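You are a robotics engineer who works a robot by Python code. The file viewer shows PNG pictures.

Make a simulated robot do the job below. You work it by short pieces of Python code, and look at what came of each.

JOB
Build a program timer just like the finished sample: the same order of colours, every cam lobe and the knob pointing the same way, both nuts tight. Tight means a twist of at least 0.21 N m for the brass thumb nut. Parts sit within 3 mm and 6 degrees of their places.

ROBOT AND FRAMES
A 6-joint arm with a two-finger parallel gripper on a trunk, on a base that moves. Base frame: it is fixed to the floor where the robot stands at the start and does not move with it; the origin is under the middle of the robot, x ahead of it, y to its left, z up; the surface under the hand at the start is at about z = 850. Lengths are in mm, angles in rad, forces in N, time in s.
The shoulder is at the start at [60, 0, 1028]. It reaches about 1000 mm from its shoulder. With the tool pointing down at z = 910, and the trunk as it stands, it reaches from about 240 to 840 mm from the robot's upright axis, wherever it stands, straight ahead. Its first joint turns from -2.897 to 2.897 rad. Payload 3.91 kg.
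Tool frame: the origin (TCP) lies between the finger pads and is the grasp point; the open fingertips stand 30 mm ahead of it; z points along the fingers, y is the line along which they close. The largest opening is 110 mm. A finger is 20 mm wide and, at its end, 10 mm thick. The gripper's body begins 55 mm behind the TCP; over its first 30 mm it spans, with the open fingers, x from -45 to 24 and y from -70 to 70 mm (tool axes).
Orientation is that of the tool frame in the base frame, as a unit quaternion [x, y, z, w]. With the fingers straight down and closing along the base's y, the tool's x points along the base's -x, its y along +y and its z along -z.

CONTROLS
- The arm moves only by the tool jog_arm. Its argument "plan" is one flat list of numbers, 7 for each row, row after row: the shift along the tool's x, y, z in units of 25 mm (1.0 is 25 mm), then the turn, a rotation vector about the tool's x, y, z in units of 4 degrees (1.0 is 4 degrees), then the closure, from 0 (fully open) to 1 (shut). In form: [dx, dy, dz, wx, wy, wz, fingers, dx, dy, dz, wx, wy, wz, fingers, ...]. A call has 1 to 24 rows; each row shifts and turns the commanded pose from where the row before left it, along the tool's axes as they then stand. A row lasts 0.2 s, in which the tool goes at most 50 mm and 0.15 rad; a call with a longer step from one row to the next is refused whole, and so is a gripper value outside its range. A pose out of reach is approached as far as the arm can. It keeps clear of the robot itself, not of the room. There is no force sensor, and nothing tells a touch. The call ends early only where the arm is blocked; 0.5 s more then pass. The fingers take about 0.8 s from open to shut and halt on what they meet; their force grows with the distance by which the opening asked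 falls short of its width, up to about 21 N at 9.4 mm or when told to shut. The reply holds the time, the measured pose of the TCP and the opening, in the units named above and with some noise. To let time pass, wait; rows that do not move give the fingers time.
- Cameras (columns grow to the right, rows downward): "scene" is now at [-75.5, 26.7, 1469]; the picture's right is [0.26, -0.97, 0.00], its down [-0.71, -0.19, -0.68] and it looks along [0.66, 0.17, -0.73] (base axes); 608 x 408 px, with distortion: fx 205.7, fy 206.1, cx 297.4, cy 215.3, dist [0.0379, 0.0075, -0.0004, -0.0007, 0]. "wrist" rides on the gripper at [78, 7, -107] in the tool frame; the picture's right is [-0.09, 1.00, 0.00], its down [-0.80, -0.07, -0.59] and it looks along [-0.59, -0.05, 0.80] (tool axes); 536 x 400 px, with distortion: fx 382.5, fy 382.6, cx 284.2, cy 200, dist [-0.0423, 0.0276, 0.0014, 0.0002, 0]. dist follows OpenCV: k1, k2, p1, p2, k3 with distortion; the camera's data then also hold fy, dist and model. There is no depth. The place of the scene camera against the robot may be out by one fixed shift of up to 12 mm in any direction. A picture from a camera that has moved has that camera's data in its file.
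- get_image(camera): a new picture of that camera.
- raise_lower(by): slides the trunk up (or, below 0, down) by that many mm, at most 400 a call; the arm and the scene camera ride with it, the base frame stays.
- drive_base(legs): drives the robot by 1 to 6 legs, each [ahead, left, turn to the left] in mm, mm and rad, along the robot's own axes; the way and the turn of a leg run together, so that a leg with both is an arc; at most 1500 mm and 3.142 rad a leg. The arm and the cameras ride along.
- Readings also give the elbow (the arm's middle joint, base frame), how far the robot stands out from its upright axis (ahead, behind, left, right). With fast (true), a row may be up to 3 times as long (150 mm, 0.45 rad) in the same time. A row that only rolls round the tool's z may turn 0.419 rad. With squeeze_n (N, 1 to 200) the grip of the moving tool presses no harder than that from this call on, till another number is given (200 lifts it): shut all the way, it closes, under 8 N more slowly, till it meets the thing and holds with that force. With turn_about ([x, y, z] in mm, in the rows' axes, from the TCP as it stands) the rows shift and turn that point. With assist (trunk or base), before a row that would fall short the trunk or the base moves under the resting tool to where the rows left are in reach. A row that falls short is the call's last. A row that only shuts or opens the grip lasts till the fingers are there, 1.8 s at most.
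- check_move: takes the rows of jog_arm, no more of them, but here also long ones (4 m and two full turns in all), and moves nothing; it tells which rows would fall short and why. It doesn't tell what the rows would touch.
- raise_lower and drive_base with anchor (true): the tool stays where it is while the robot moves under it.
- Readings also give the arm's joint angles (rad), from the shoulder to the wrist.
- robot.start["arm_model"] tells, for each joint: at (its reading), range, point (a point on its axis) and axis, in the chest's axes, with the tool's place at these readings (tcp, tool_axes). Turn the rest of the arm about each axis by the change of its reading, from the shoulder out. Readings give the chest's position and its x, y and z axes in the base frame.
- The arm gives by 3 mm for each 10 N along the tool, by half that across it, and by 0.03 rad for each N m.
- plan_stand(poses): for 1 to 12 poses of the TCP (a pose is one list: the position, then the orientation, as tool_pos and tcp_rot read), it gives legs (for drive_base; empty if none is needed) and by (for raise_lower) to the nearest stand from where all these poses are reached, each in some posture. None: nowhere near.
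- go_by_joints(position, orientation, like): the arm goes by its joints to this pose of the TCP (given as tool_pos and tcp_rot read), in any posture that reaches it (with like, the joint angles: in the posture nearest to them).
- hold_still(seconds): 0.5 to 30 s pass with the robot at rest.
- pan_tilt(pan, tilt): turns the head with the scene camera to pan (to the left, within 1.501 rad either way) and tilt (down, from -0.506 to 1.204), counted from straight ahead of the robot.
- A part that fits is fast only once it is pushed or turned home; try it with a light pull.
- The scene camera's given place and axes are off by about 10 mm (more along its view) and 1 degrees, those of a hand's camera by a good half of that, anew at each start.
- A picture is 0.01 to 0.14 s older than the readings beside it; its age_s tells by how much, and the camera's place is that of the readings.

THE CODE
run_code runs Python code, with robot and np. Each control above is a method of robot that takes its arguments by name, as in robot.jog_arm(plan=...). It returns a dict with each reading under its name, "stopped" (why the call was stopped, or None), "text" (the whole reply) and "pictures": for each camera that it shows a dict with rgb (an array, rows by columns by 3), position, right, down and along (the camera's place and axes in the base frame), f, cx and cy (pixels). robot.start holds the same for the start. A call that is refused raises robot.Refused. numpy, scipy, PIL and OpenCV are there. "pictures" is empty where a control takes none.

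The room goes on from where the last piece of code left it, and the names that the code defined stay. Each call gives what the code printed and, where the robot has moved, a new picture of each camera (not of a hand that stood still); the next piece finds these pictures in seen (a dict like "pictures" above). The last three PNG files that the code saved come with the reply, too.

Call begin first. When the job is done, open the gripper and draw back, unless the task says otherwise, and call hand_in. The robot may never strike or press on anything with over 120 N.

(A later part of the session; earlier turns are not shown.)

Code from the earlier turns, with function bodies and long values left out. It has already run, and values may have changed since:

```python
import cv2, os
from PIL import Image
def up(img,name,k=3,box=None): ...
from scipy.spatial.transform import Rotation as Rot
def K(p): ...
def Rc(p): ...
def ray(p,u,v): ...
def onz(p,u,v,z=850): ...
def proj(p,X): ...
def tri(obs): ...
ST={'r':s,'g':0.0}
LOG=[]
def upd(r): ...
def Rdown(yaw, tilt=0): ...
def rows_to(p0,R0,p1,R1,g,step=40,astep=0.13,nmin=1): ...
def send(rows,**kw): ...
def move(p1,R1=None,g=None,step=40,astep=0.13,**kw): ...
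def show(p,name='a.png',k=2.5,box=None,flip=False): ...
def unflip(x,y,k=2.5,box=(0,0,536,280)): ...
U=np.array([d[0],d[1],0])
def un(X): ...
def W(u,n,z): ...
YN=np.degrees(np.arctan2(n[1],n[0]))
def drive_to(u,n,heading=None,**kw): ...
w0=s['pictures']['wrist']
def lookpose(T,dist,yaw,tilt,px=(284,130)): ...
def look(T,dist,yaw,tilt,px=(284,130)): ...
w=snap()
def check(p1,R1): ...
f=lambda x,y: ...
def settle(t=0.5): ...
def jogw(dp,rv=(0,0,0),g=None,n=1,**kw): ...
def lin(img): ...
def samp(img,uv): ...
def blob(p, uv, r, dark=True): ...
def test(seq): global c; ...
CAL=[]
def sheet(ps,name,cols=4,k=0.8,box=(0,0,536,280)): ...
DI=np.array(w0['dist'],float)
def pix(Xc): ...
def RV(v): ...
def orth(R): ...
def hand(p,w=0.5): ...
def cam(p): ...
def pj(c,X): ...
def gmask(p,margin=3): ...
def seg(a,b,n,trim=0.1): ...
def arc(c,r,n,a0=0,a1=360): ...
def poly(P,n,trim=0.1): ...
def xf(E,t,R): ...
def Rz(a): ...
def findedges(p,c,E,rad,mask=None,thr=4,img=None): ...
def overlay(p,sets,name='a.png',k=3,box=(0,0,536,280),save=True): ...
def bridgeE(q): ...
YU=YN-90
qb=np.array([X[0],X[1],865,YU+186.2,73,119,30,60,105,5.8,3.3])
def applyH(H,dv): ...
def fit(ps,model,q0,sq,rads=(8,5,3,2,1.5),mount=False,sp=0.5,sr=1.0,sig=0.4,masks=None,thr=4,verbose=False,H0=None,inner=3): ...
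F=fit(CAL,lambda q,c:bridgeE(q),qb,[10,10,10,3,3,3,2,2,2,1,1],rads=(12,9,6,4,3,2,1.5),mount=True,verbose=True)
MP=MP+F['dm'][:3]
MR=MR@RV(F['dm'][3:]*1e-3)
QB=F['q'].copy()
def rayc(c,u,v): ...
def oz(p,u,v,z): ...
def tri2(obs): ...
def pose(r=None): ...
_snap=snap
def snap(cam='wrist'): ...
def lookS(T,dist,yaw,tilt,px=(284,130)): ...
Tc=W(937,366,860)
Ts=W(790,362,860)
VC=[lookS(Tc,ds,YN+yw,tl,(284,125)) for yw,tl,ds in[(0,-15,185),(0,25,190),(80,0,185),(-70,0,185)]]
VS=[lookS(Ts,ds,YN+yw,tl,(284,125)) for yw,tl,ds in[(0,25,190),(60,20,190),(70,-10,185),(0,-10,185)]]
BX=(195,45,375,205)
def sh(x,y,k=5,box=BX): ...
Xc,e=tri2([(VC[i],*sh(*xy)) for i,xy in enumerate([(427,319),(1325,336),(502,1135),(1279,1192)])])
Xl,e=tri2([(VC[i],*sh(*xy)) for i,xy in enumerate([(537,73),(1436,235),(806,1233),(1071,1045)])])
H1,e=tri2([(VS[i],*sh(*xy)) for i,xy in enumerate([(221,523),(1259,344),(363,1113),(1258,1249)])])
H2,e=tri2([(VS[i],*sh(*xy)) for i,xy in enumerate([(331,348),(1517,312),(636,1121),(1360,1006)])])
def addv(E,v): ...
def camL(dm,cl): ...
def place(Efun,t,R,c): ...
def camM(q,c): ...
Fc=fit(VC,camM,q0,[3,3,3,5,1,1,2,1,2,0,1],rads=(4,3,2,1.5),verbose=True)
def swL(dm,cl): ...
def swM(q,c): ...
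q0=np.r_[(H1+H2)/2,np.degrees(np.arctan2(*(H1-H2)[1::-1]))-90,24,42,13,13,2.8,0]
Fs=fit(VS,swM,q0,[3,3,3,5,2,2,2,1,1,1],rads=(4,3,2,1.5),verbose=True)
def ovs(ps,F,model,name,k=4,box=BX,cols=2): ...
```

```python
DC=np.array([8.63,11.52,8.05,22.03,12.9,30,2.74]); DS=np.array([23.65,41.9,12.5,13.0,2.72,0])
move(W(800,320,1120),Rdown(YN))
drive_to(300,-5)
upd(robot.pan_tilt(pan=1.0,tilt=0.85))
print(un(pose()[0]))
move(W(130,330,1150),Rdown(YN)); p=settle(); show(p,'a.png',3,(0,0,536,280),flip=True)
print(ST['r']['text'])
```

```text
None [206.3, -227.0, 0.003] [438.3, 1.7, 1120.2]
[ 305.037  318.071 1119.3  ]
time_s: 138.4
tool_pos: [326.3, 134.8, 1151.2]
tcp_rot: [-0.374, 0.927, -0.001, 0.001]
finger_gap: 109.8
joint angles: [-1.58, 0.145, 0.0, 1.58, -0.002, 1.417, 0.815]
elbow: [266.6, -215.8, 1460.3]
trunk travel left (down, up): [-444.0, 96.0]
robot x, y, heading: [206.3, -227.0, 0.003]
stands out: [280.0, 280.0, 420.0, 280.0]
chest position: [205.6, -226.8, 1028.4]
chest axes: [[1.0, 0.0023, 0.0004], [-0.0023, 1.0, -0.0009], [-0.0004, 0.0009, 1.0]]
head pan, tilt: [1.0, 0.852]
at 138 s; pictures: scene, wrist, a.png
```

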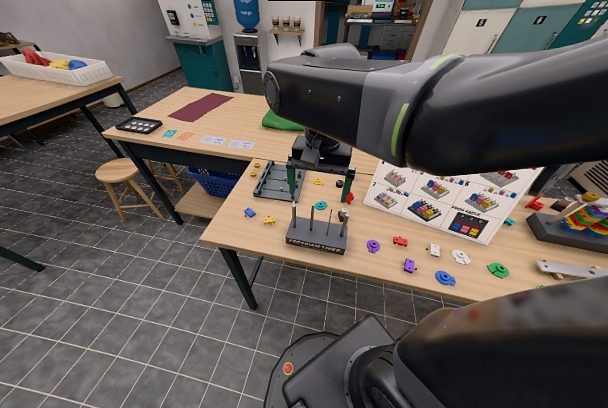

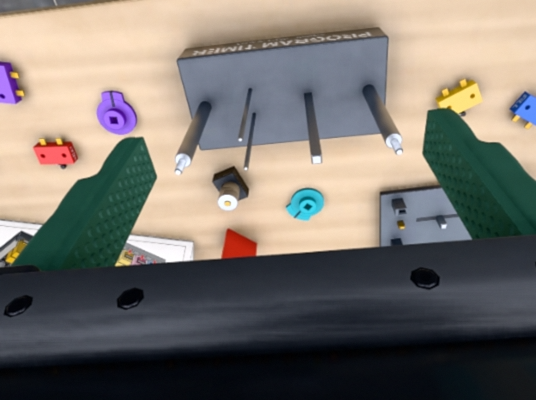

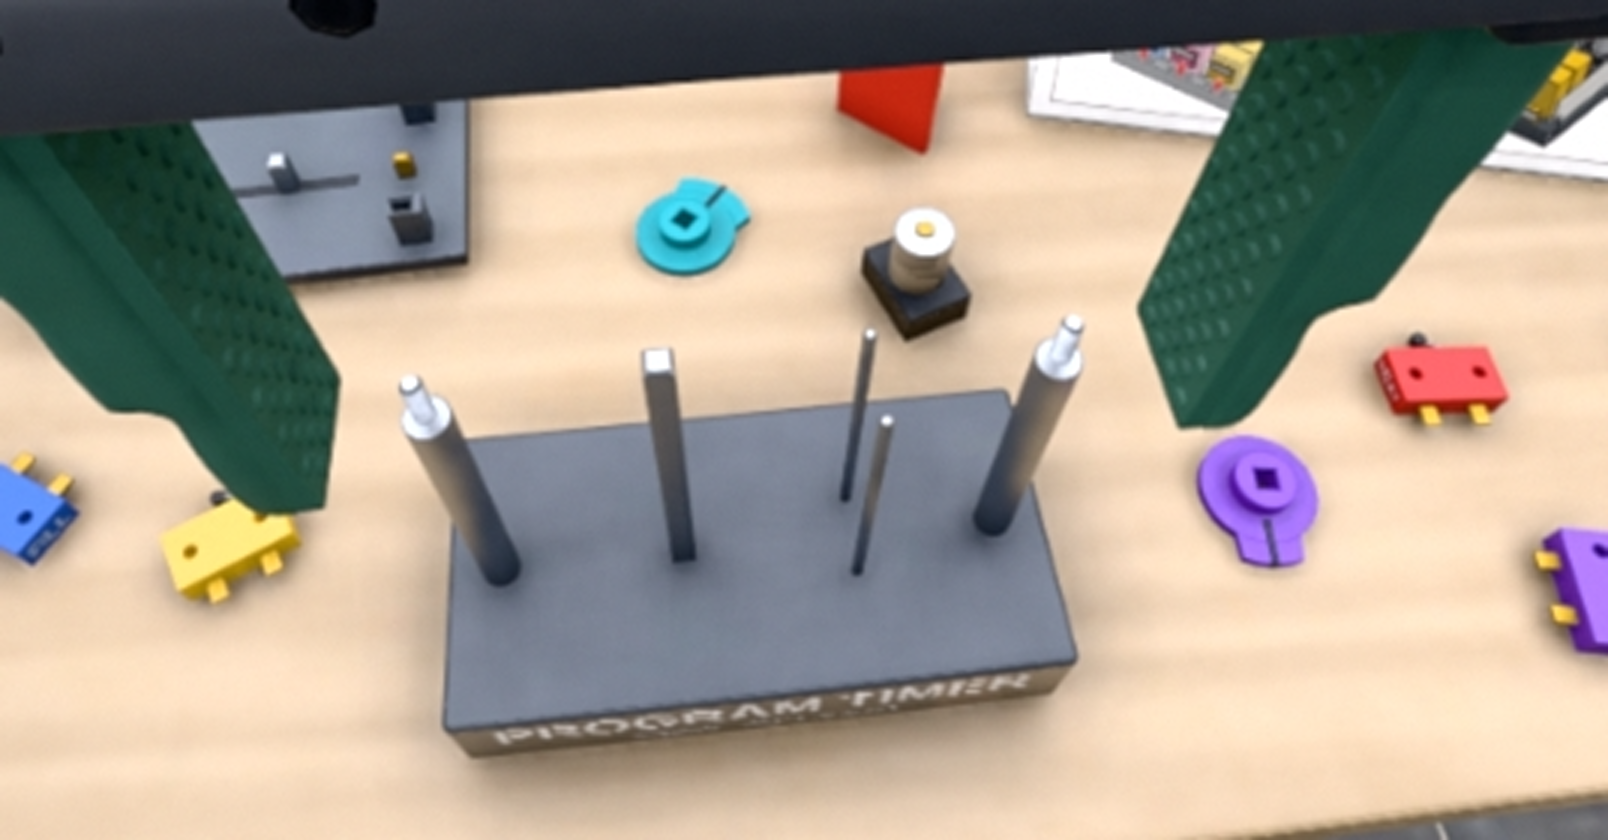

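```python
b0=p
f3=lambda x,y:unflip(x,y,3,(0,0,536,280))
for nme,xy in dict(shaft=(682,555),postL=(501,570),postR=(992,520),rod1=(845,499),rod2=(858,572),FL=(444,725),FR=(1076,658),BR=(1007,390)).items(): print(nme,un(oz(b0,*f3(*xy),890)))
T=W(130,395,960)
for yw,tl,ds in[(0,25,270),(40,10,260),(-40,10,260),(85,5,270),(-85,5,270),(0,0,250)]:
    p_,R_=lookpose(T,ds,YN+yw,tl);print(yw,tl,un(p_).round(),un(p_+R_@MP).round(),[un(p_+R_@[0,sy*65,30]).round() for sy in(-1,1)])
```

```text
shaft [110.668 398.189 890.   ]
postL [ 50.658 398.783 890.   ]
postR [216.186 399.885 890.   ]
rod1 [167.582 412.558 890.   ]
rod2 [168.138 386.572 890.   ]
FL [ 34.508 350.99  890.   ]
FR [232.675 351.61  890.   ]
BR [232.604 448.59  890.   ]
0 25 [ 126.  298. 1063.] [ 119.  186. 1130.] [array([ 191.,  311., 1036.]), array([  61.,  311., 1036.])]
40 10 [ 166.  346. 1077.] [ 220.  271. 1170.] [array([ 213.,  392., 1047.]), array([ 113.,  308., 1047.])]
-40 10 [  88.  351. 1077.] [  24.  285. 1170.] [array([ 141.,  313., 1047.]), array([  41.,  396., 1047.])]
85 5 [ 185.  386. 1090.] [ 267.  372. 1191.] [array([ 188.,  451., 1060.]), array([ 177.,  322., 1060.])]
-85 5 [  74.  394. 1090.] [  -9.  394. 1191.] [array([  82.,  330., 1060.]), array([  71.,  459., 1060.])]
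0 0 [ 127.  359. 1077.] [ 120.  286. 1185.] [array([ 192.,  359., 1047.]), array([  62.,  359., 1047.])]
at 138 s; pictures: none, as the robot has not moved
```

```python
VB=[b0]
for yw,tl,ds in[(0,0,260),(40,10,260),(85,5,270),(0,25,275),(-40,10,260),(-85,5,270),(-20,-12,250)]:
    VB.append(lookS(T,ds,YN+yw,tl))
move(W(130,270,1080),Rdown(YN,15))
p_,R_=lookpose(W(130,350,880),230,YN,25,(284,110));print(un(p_),check(p_,R_))
sheet(VB[1:],'a.png',2,1.6)
```

```text
[128.635 291.453 966.835] every row is in reach
at 156 s; pictures: scene, wrist, a.png
```

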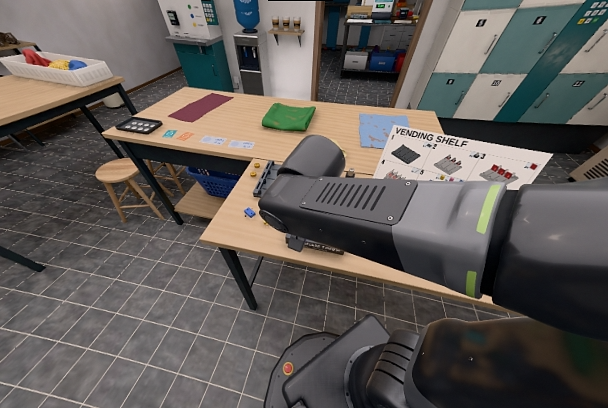

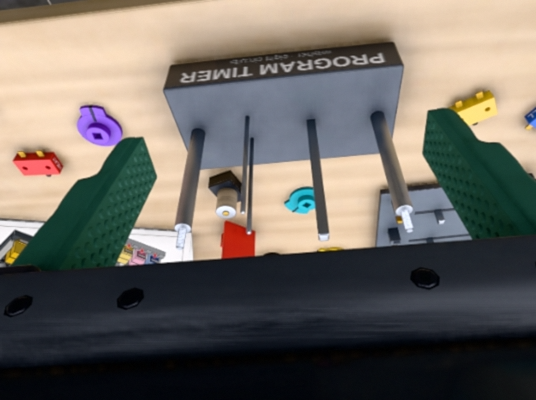

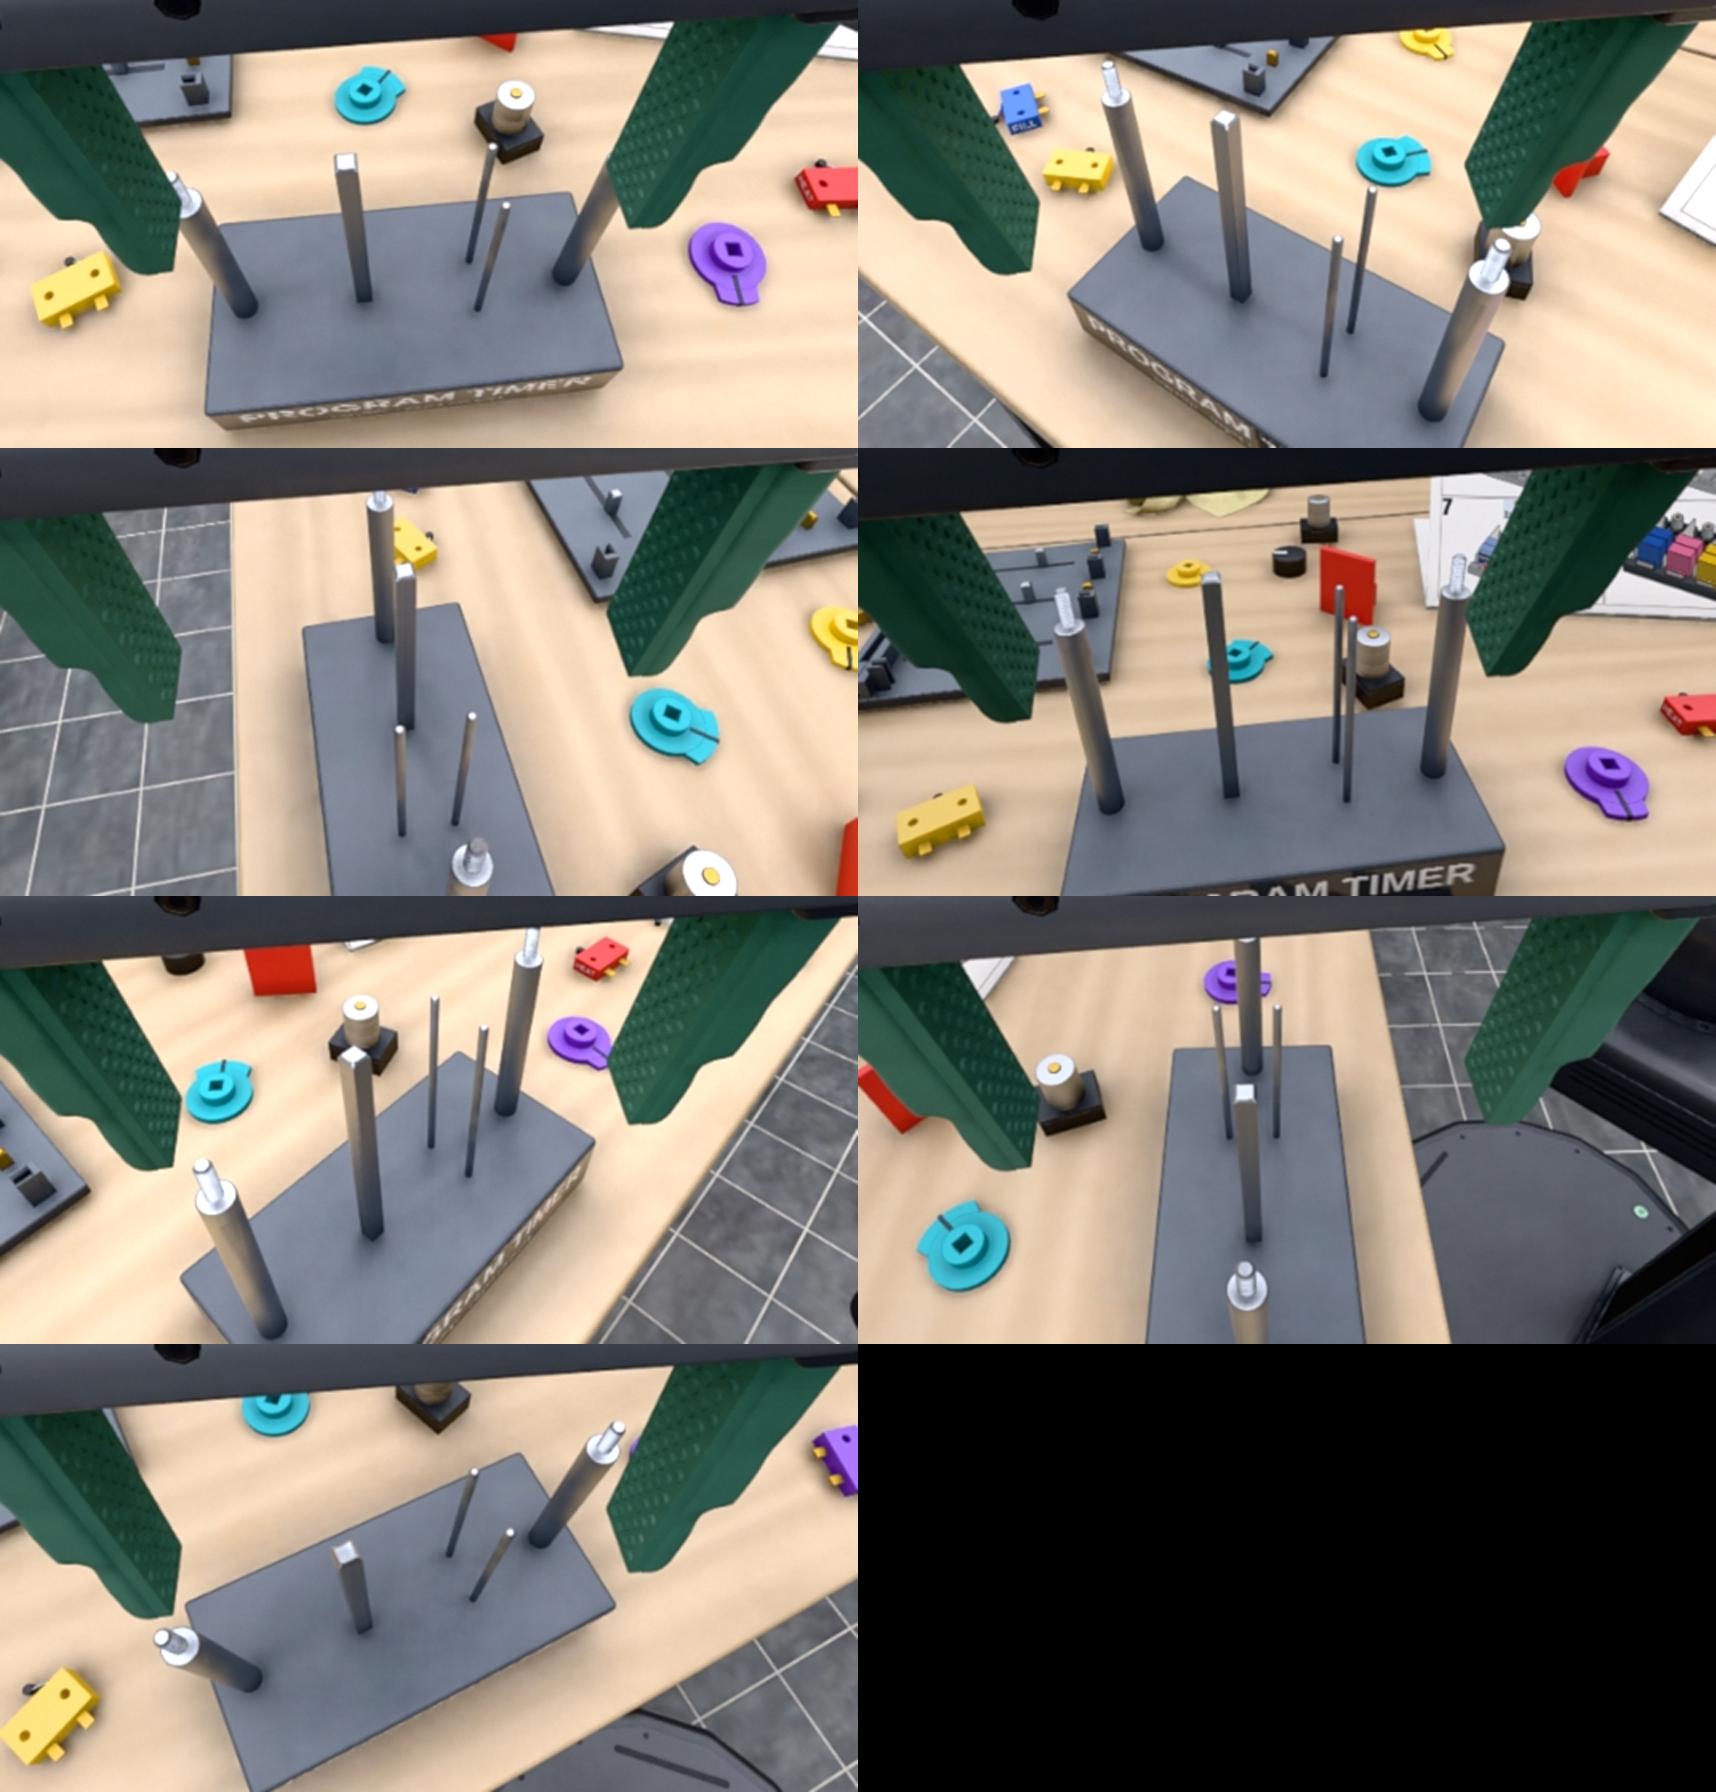

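```python
B2=(0,0,536,280)
g=lambda x,y:unflip(x%858,y%448,1.6,B2)
TIP={}
for nme,L in dict(shaft=[(1,346,161),(2,1225,119),(3,405,570),(4,1211,577),(5,354,1054),(6,1245,1092),(7,345,1551)],rodF=[(1,506,205),(2,1337,239),(3,400,729),(4,1353,619),(5,484,1028),(6,1277,1008),(7,510,1532)],rodB=[(1,492,146),(2,1372,190),(3,472,716),(4,1339,588),(5,435,999),(6,1216,1009),(7,474,1472)],studL=[(2,1108,65),(5,203,1165),(6,1246,1268),(7,161,1636),(4,1062,592)],studR=[(2,1501,245),(3,477,845),(4,1459,556),(7,618,1427)],shL=[(2,1116,97),(4,1070,627),(5,216,1196),(6,1247,1290)]).items():
    X,e=tri2([(VB[i],*g(x,y)) for i,x,y in L]);TIP[nme]=X;print(nme,un(X),e)
move(W(120,380,1100),Rdown(YN+90))
S=TIP['shaft']
move(S+[0,0,50],Rdown(YN+90));c1=settle()
move(S+[0,0,-5],Rdown(YN+90));c2=settle()
show(c2,'a.png',3,(0,0,536,280),flip=True)
u,v=pj(cam(c2),S).astype(int);show(c2,'b.png',12,(u-40,v-45,u+40,v+25),flip=True)
```

```text
shaft [ 112.097  399.255 1016.154] [0.41 0.99 0.29 0.75 0.37 0.31 1.06]
rodF [168.077 386.405 997.963] [0.3  0.45 0.52 0.96 0.1  0.29 1.01]
rodB [167.885 412.41  997.816] [0.16 0.6  0.38 0.97 0.16 0.4  1.12]
studL [  51.901  398.749 1015.891] [0.72 0.14 0.43 1.12 0.18]
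studR [ 215.859  399.502 1015.954] [0.53 0.48 0.9  0.9 ]
shL [ 51.868 399.299 998.226] [0.63 0.64 0.09 0.13]
at 162 s; pictures: scene, wrist, a.png, b.png
```

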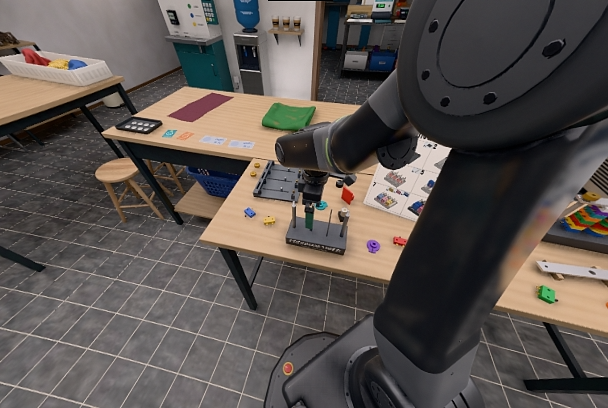

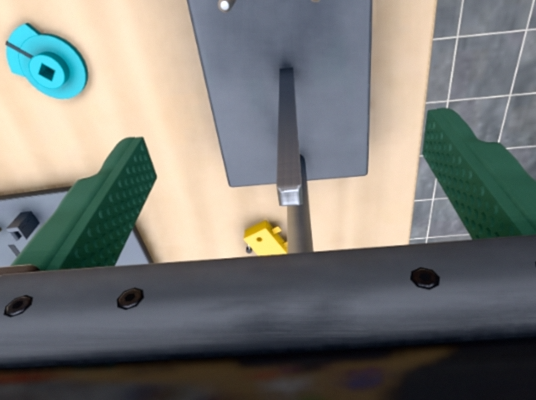

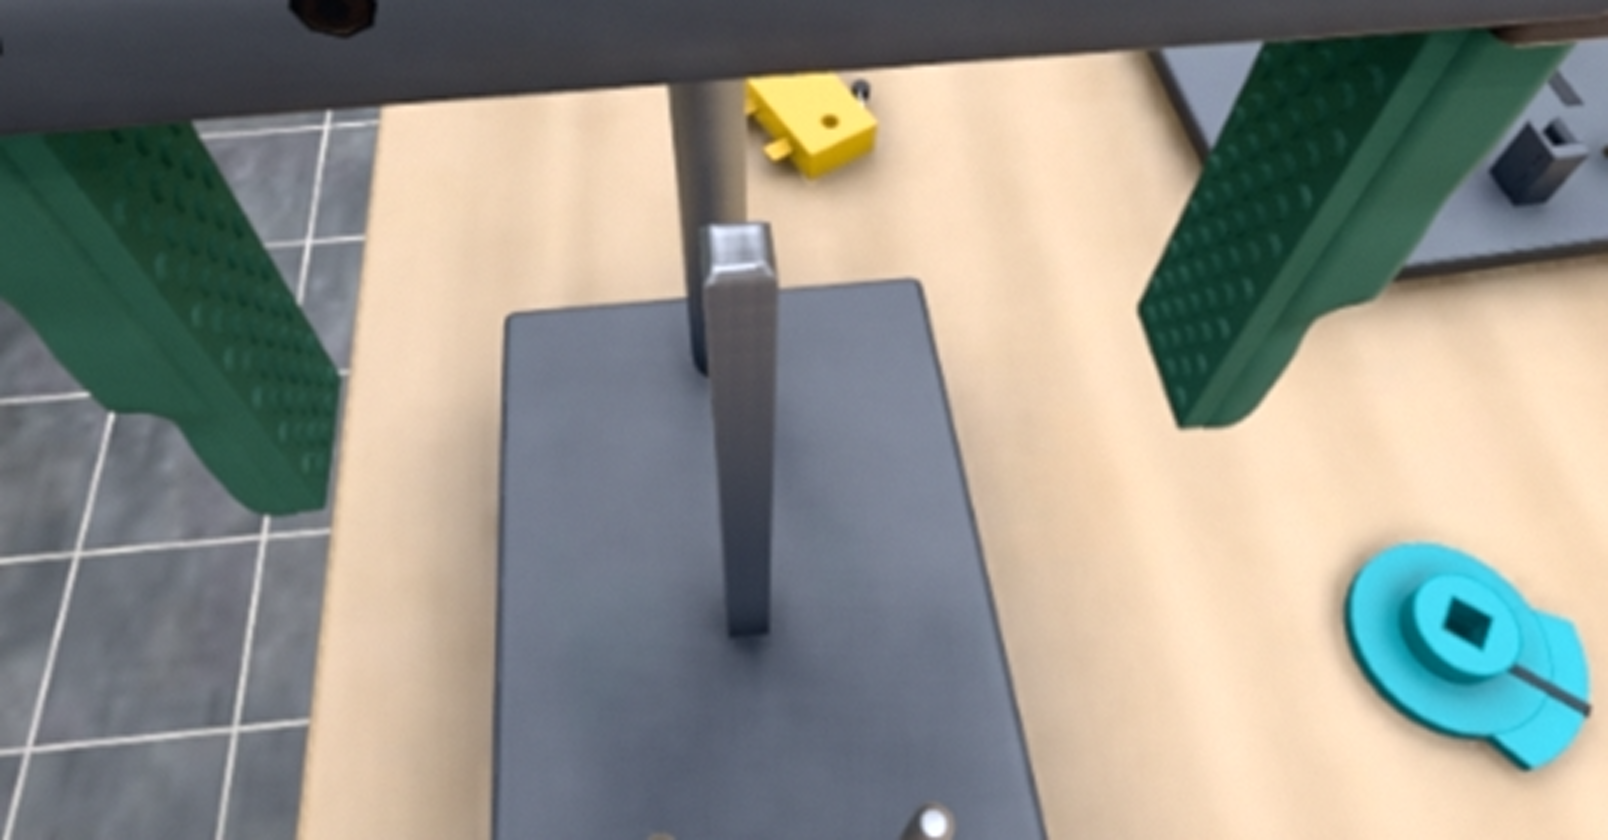

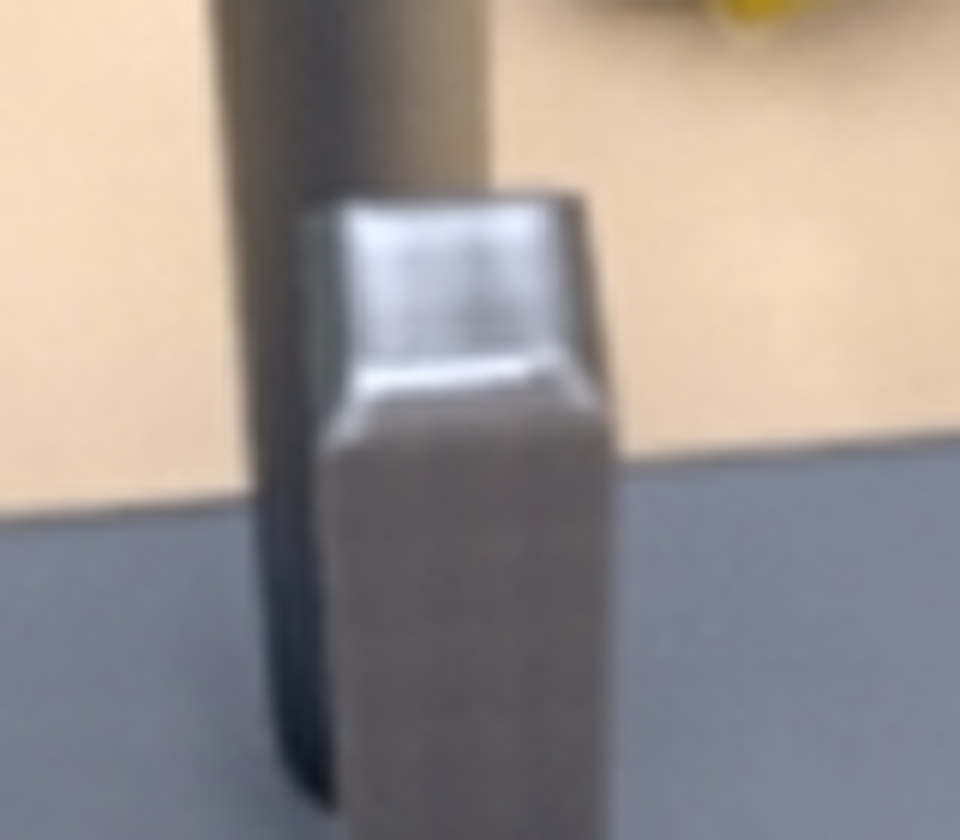

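```python
def occl(P,cl,cyls,skip=None):
    """P Nx3 local, cyls: (x,y,r,z0,z1); True where the sight line passes one"""
    hid=np.zeros(len(P),bool);v=cl-P
    for k,(x,y,r,z0,z1) in enumerate(cyls):
        if k==skip: continue
        ta=np.clip((z0-P[:,2])/v[:,2],0,1);tb=np.clip((z1-P[:,2])/v[:,2],0,1)
        w=np.array([x,y])-P[:,:2];t=np.clip((w*v[:,:2]).sum(1)/(v[:,:2]**2).sum(1),ta,tb)
        hid|=(np.linalg.norm(v[:,:2]*t[:,None]-w,axis=1)<r)&(tb>ta)
    return hid
STK=dict(cam=0,sw=0)
def baseL(dm,cl):
    x0,x1,hy,pL,pR,pr,rx,ry,rr,sa,zs,rs=dm   # z=0 on top of the base
    hc,hs=13*STK['cam'],13*STK['sw']
    cy=[(pL,0,pr+1.2,-1,110),(pR,0,pr+1.2,-1,110),(rx,ry,rr+1.2,-1,110),(rx,-ry,rr+1.2,-1,110),(0,0,6.6,-1,128),(pL,0,4.2,100,128),(pR,0,4.2,100,128)]
    if hc: cy.append((0,0,31.5,-1,hc+1))
    if hs: cy+=[(rx,10,19,-1,hs+1),(rx,-10,19,-1,hs+1),(rx-21,0,5,-1,hs+1)]
    out=[]
    P=np.array([[x1,hy,0],[x0,hy,0],[x0,-hy,0],[x1,-hy,0]]);nr=np.array([[0,1],[-1,0],[0,-1],[1,0]])
    for i in range(4):
        E=seg(P[i],P[(i+1)%4],[30,16][i%2],0.05);v=cl-E[:,:3];s_=v[:,:2]@nr[i]/np.linalg.norm(v,axis=1)
        out.append(addv(E,(s_<-0.02)&~occl(E[:,:3],cl,cy)))
    for k,(x,y,r,z0,z1) in enumerate([(pL,0,pr,4,zs-3),(pR,0,pr,4,zs-3),(rx,ry,rr,4,zs-4),(rx,-ry,rr,4,zs-4)]):
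        w=cl[:2]-[x,y];D=np.linalg.norm(w);a=np.arctan2(w[1],w[0]);b=np.arccos(min(r/D,1))
        for sg in(1,-1):
            px,py=x+r*np.cos(a+sg*b),y+r*np.sin(a+sg*b);E=seg([px,py,z0],[px,py,z1],16,0.02)
            out.append(addv(E,~occl(E[:,:3],cl,cy[:5]+cy[7:],k)&(D>25)))
        if k<2:
            E=arc([x,y,zs],pr,16);nn=(E[:,:2]-[x,y])@w/D/pr
            out.append(addv(E,(np.abs(nn)<0.75)&(nn<0.1)&~occl(E[:,:3],cl,[(x,y,rs+0.8,zs,128)]+cy[2:5])))
            E=arc([x,y,0],pr,16);nn=(E[:,:2]-[x,y])@w/D/pr
            out.append(addv(E,(nn>0.3)&~occl(E[:,:3],cl,cy[:5]+cy[7:],k)))
    Cn=np.array([[1,1],[-1,1],[-1,-1],[1,-1]])*sa/2;a0=np.arctan2(-cl[1],-cl[0])
    an=(np.arctan2(Cn[:,1]-cl[1],Cn[:,0]-cl[0])-a0+np.pi)%(2*np.pi)-np.pi
    for i in range(4):
        E=seg([*Cn[i],4],[*Cn[i],122],18,0.02);so=np.sort(an)
        vis=(i==an.argmin() and so[1]-so[0]>-1) or (i==an.argmax())
        out.append(addv(E,vis&~occl(E[:,:3],cl,cy,4)))
    return np.vstack(out)
def baseM(q,c): return place(lambda cl:baseL(q[4:],cl),q[:3],Rz(q[3]),c)
q0=np.r_[S[:2],890,YU+0.2,-78,121,49,-60,104,6,56,13,2,8,108,3]
VB2=VB+[c1,c2]
Fb=fit(VB2,baseM,q0,[2,2,2,2,2,2,2,1,1,1,1,1,.5,.5,2,0],rads=(5,4,3,2,1.5),verbose=True);print(Fb['q'],un(Fb['q'][:3]),Fb['q'][3]-YU,'\n',Fb['sd'],'\n',Fb['dv'])
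ovs(VB2[1:7],dict(q=Fb['q'],cams=Fb['cams'][1:7],obs=Fb['obs'][1:7]),baseM,'a.png',k=2,box=(70,0,500,270))
```

```text
5 1967 med 0.14
4 1966 med 0.121
3 1962 med 0.111
2 1960 med 0.099
1.5 1953 med 0.091
[365.332 195.706 890.371 -45.879 -77.816 122.042  49.841 -60.222 104.327   6.302  56.185  13.035   1.855   7.765 107.143   3.   ] [111.802 399.084 890.371] 0.293583822303475 
 [0.178 0.196 0.464 0.028 0.145 0.196 0.088 0.101 0.159 0.021 0.091 0.035 0.019 0.038 0.278 0.   ] 
 [[ 0.143 -0.483 -0.05   0.182  0.186  0.198]
 [ 0.076  0.098 -0.749 -0.935 -0.409  0.099]
 [-0.025  0.497 -0.346  0.248 -0.587 -0.241]
 [-0.435  0.013  0.208 -1.043 -0.702  0.265]
 [ 0.86  -0.237  0.281 -0.344  0.318  0.414]
 [-0.065 -0.106  0.272  0.001  0.151  0.153]
 [-0.011 -0.374  0.624  0.572  0.045 -0.929]
 [-0.896 -0.257 -0.23  -0.222 -0.972  0.249]
 [-0.351 -0.63   0.117 -0.113 -0.483 -0.247]
 [-0.247 -0.146 -0.575 -0.204 -0.189  0.326]]
at 162 s; pictures: a.png
```

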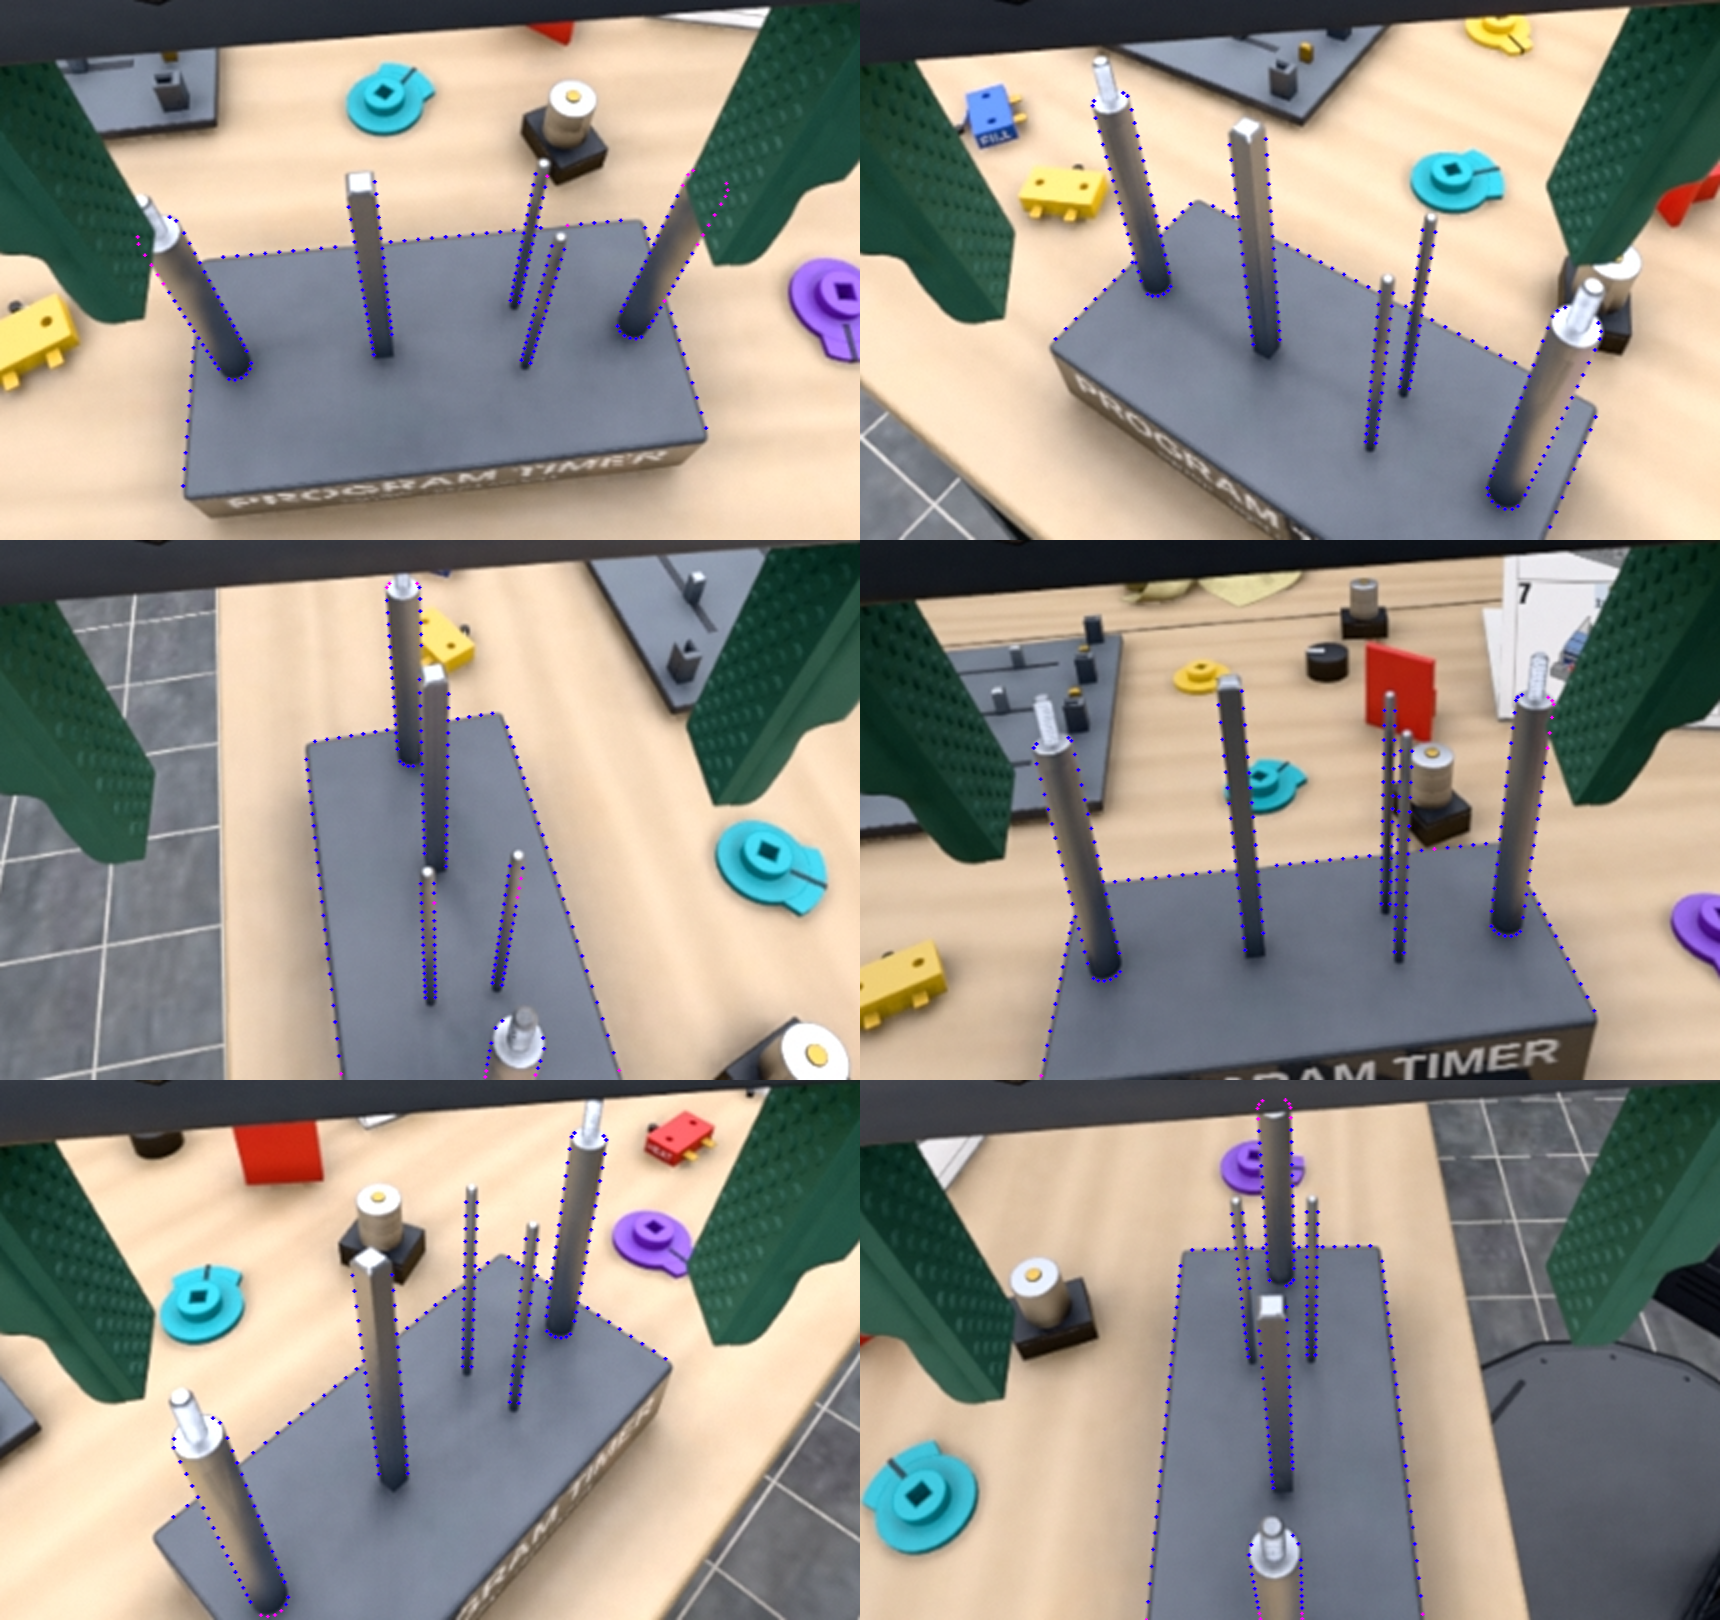

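```python
def both(q,c):
    if c[0]@U>600: return addv(bridgeE(q[16:]),1)
    return baseM(q[:16],c)
qa=Fb['q'].copy();qa[7:12]=[-60,104,6.3,56,13];qb_=QB.copy();qb_[7:9]=[60,104]
for p in CAL: p.pop('H',None)
Fj=fit(VB2+CAL,both,np.r_[qa,qb_],[2,2,2,2,1,1,1,0,0,.3,0,0,.3,.3,1,0]+[2,2,2,2,1,1,1,0,0,.3,.3],rads=(2,1.5),mount=True,inner=2,sp=0.45,sr=0.8)
print(Fj['q'],Fj['dm'],Fj['sd'][-6:],Fj['med'],Fj['dv'].std(0))
MP=MP+Fj['dm'][:3]; MR=MR@RV(Fj['dm'][3:]*1e-3); CAMP,CAMR=MP,MR; QBASE=Fj['q'][:4].copy(); DB=Fj['q'][4:16].copy(); QB=Fj['q'][16:].copy();print(MP)
move(S+[0,0,110],Rdown(YN+90))
move(W(330,340,1100),Rdown(YN))
def grip(gap,**kw):
    ST['g']=float(np.clip(1-gap/110,0,1)); return send([[0]*6+[ST['g']]],**kw)
ims=[];FG=[]
for gp in (90,50,24):
    grip(gp);p=settle();FG.append(p);print(p['gap'])
    g_=p['gap']/2;E=np.vstack([np.vstack([poly([[10,sy*g_,30],[-10,sy*g_,30],[-10,sy*g_,0],[10,sy*g_,0]],[8],0),seg([10,sy*g_,30],[10,sy*(g_+10),30],5,0)]) for sy in(1,-1)])
    ims.append(overlay(p,[(pj((MP,MR),E[:,:3]),(255,0,0))],k=3,box=(60,80,510,280),save=False))
Image.fromarray(np.vstack(ims)).save('a.png')
```

```text
[ 365.368  195.562  891.608  -45.907  -77.508  121.573   49.64   -60.     104.       6.274   56.      13.       1.849    7.735  106.472    3.     972.628
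 -339.733  869.872  139.279   75.111  119.089   32.204   60.     104.       6.112    3.381] [ 0.021 -0.118  0.072 -1.301  0.011  0.65 ] [0.182 0.227 0.43  0.636 1.05  1.182] 0.10038771528068871 [0.366 0.428 0.367 0.266 0.222 0.295]
[  73.663    6.825 -107.98 ]
89.8
49.8
24.1
at 170 s; pictures: scene, wrist, a.png
```

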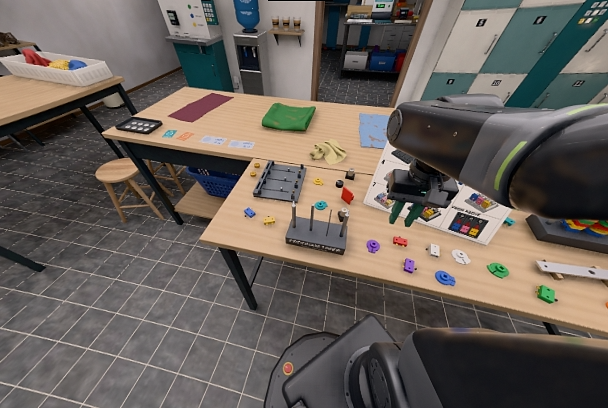

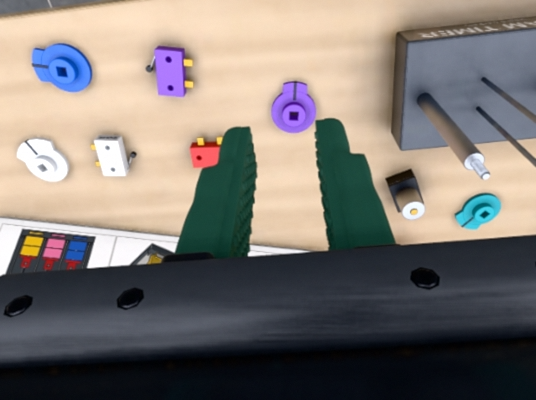

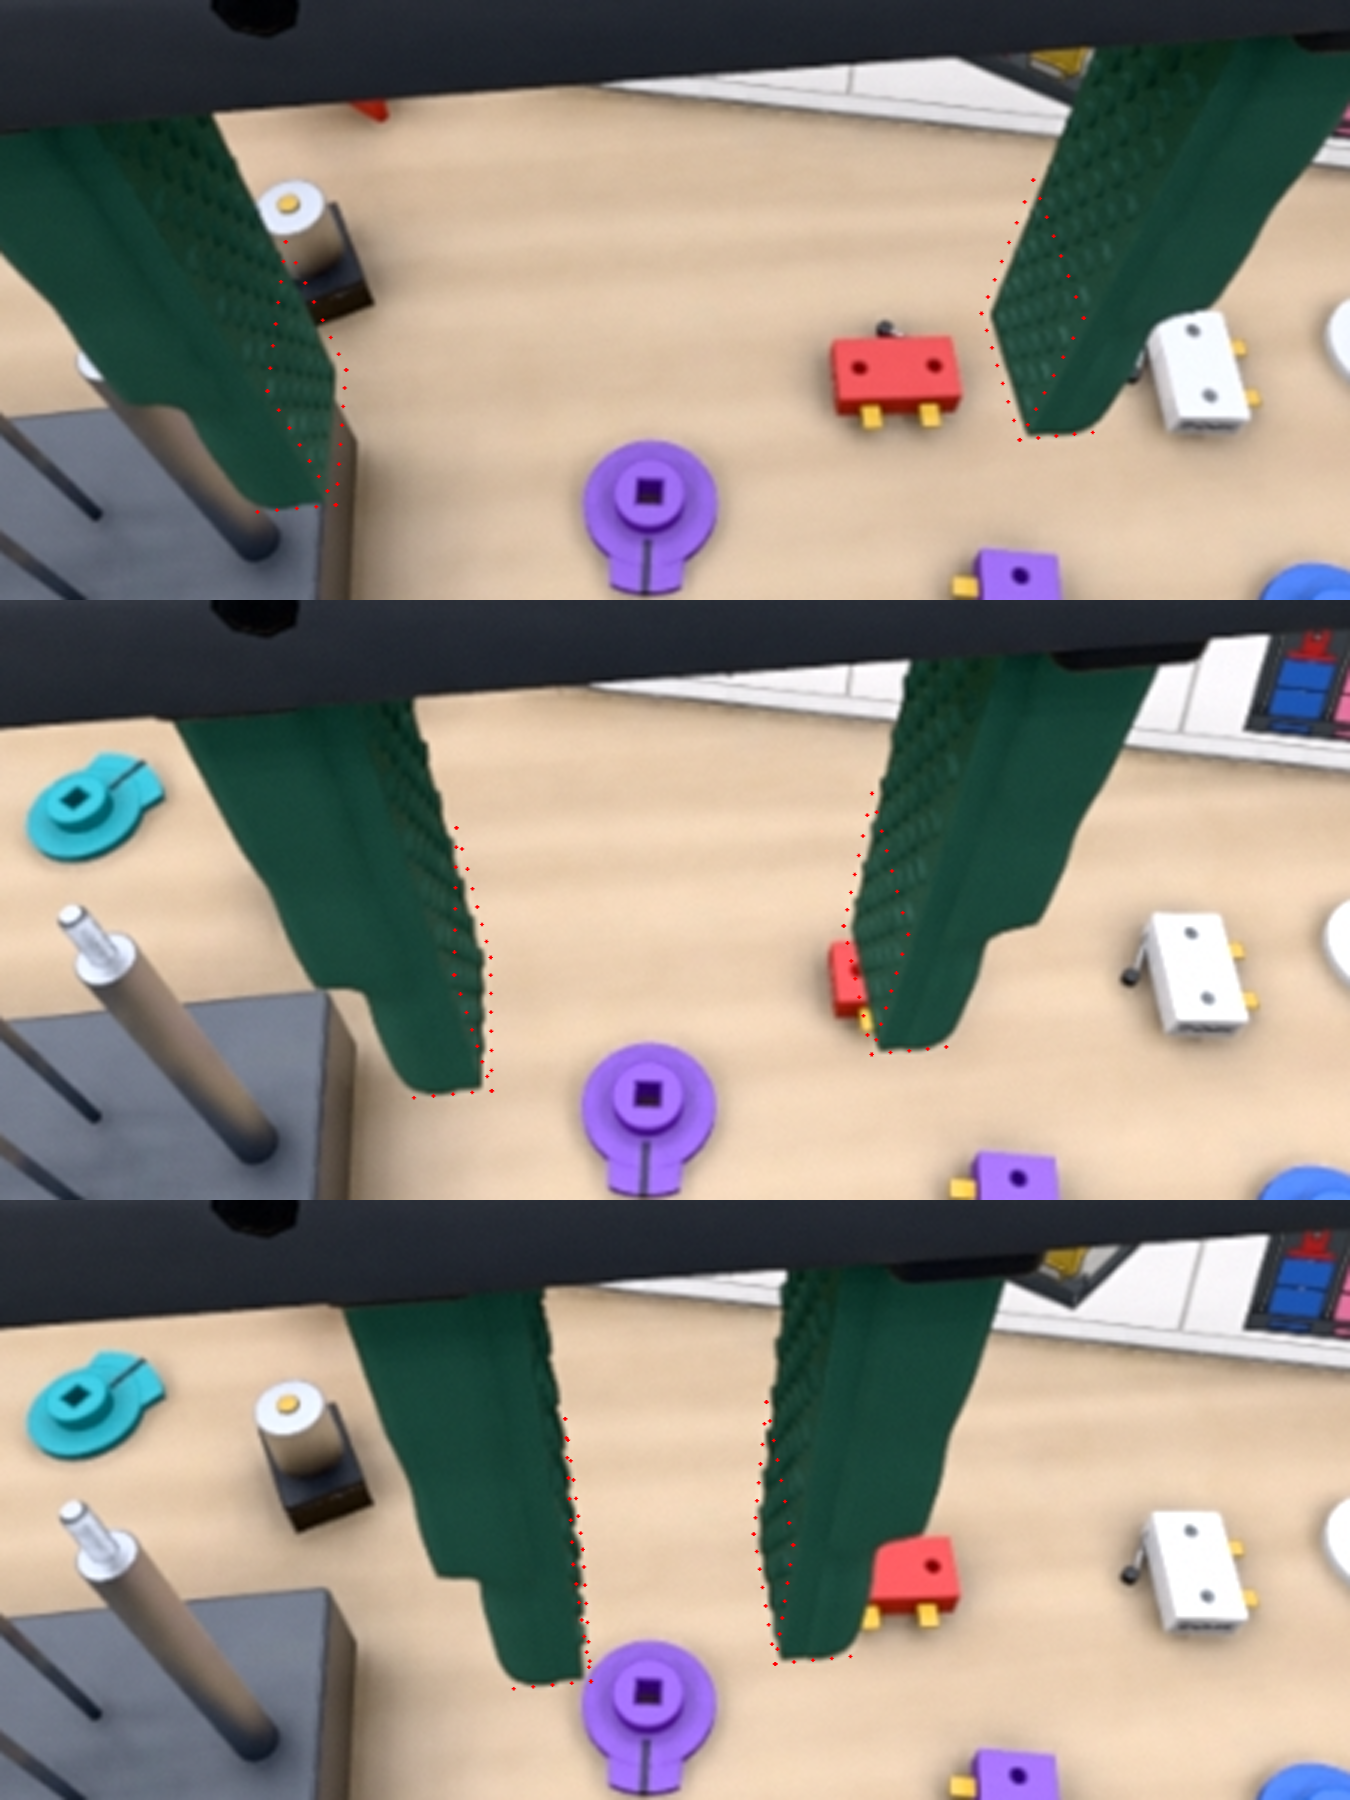

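```python
def gmask(p,margin=3):
    m=np.zeros((400,536),np.uint8)
    cv2.fillPoly(m,[np.array([[0,266],[536,234],[536,400],[0,400]])],1)
    g=p.get('gap',110)/2+0.3
    secs=[(30,10,10.5),(15,10.3,12),(13,10.5,19.5),(-10,11,23),(-55,13,30)]
    for sy in(-1,1):
        for (z0,w0_,t0),(z1,w1,t1) in zip(secs[:-1],secs[1:]):
            P=np.array([[sx*w_,sy*(g+t*j),z] for z,w_,t in((z0,w0_,t0),(z1,w1,t1)) for sx in(-1,1) for j in(0,1)])
            cv2.fillConvexPoly(m,cv2.convexHull(np.round(pj((MP,MR),P)).astype(np.int32)),1)
    m[:1]=1;m[:,:1]=1;m[:,-1:]=1
    return cv2.dilate(m,cv2.getStructuringElement(cv2.MORPH_ELLIPSE,(2*margin+1,)*2))>0
for p,H in zip(VB2+CAL,Fj['H']): p['H']=H
def toB(X): return Rz(QBASE[3]).T@(X-QBASE[:3])
for nme,L in dict(shaft=[(1,346,161),(2,1225,119),(3,405,570),(4,1211,577),(5,354,1054),(6,1245,1092),(7,345,1551)],rodF=[(1,506,205),(2,1337,239),(3,400,729),(4,1353,619),(5,484,1028),(6,1277,1008),(7,510,1532)],rodB=[(1,492,146),(2,1372,190),(3,472,716),(4,1339,588),(5,435,999),(6,1216,1009),(7,474,1472)],studL=[(2,1108,65),(5,203,1165),(6,1246,1268),(7,161,1636),(4,1062,592)],studR=[(2,1501,245),(3,477,845),(4,1459,556),(7,618,1427)]).items():
    X,e=tri2([(VB[i],*unflip(x%858,y%448,1.6,B2)) for i,x,y in L]);print(nme,toB(X),e)
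pa,pb,pc=LOG[1],LOG[2],LOG[3]
ang=lambda v:float(np.degrees(np.arctan2(v[1],v[0])))
PARTS={}
def addcam(n,p,h,t): 
    X=oz(p,*h,863);PARTS[n+'C']=np.r_[X,ang(oz(p,*t,855)-X)]
def addsw(n,p,h1,h2,t):
    A,B_=oz(p,*h1,863),oz(p,*h2,863);X=(A+B_)/2;y=ang(A-B_)+90
    if Rz(y)[:,0]@(oz(p,*t,857)-X)<0: y+=180
    PARTS[n+'S']=np.r_[X,y]
u_=unflip
addcam('purple',pa,u_(797,539),u_(812,600));addcam('blue',pa,u_(1203,522),u_(1249,521));addcam('white',pb,u_(668,365),u_(707,406));addcam('cyan',pa,u_(352,422),u_(381,382));addcam('yellow',pa,u_(254,231),u_(301,246));addcam('green',pc,u_(602,409),u_(584,464))
addsw('red',pa,u_(893,428),u_(934,417),u_(922,455));addsw('purple',pa,u_(1023,538),u_(1042,589),u_(995,570));addsw('white',pb,u_(545,409),u_(561,450),u_(585,425));addsw('cyan',pc,u_(536,102),u_(563,103),u_(545,124))
g2=lambda x,y:unflip(x%858,y%448,1.6,B2)
addsw('yellow',VB[2],g2(1059,161),g2(1098,165),g2(1075,192));addsw('blue',VB[2],g2(1016,93),g2(1021,110),g2(1045,103))
addsw('orange',w,(256,32),(276,36),(269,19));addcam('red',w,(287,111),(283,89))
PARTS['orangeC']=Fc['q'][:4].copy();PARTS['greenS']=Fs['q'][:4].copy()
wrap=lambda a:(a+180)%360-180
LOBE=dict(blue=-90,yellow=180,red=0,green=-90,orange=180,cyan=0,purple=-90,white=180)
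ORDER=list(LOBE)
for cn in ORDER:
    for k in 'CS':
        q=PARTS[cn+k];print(cn+k,un(q[:3]).round(),'dir',round(wrap(q[3]-YU)),'turn needed',round(wrap(QBASE[3]+(LOBE[cn] if k=='C' else 0)-q[3])))
print('card',un(oz(pa,*u_(603,268),850)),un(oz(pa,*u_(1236,218),850)),'knob',un(oz(pa,*u_(404,189),868)))
```

```text
shaft [  0.222   0.159 125.031] [0.01 0.6  0.39 0.1  0.33 0.22 0.41]
rodF [ 56.003 -12.936 106.835] [0.07 0.2  0.45 0.28 0.22 0.36 0.09]
rodB [ 55.94   12.987 106.746] [0.24 0.18 0.24 0.14 0.27 0.08 0.16]
studL [-59.737  -0.062 124.616] [0.12 0.11 0.32 0.56 0.47]
studR [103.773  -0.032 124.683] [0.25 0.25 0.1  0.07]
blueC [536. 351. 863.] dir -14 turn needed -75
blueS [-142.  454.  863.] dir 60 turn needed -60
yellowC [ 84. 712. 863.] dir -32 turn needed -148
yellowS [-54. 434. 863.] dir -64 turn needed 65
redC [1065.  467.  863.] dir -85 turn needed 85
redS [419. 454. 863.] dir -95 turn needed 95
greenC [702. 422. 863.] dir -141 turn needed 51
greenS [786. 368. 863.] dir 153 turn needed -153
orangeC [934. 372. 863.] dir 62 turn needed 119
orangeS [1082.  362.  863.] dir -106 turn needed 107
cyanC [121. 561. 863.] dir 50 turn needed -50
cyanS [793. 642. 863.] dir -125 turn needed 126
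purpleC [329. 417. 863.] dir -98 turn needed 8
purpleS [438. 364. 863.] dir 168 turn needed -168
whiteC [602. 445. 863.] dir -75 turn needed -105
whiteS [526. 443. 863.] dir -7 turn needed 7
card [289.603 617.7   850.   ] [701.316 510.819 850.   ] knob [183.015 708.554 868.   ]
at 170 s; pictures: none, as the robot has not moved
```

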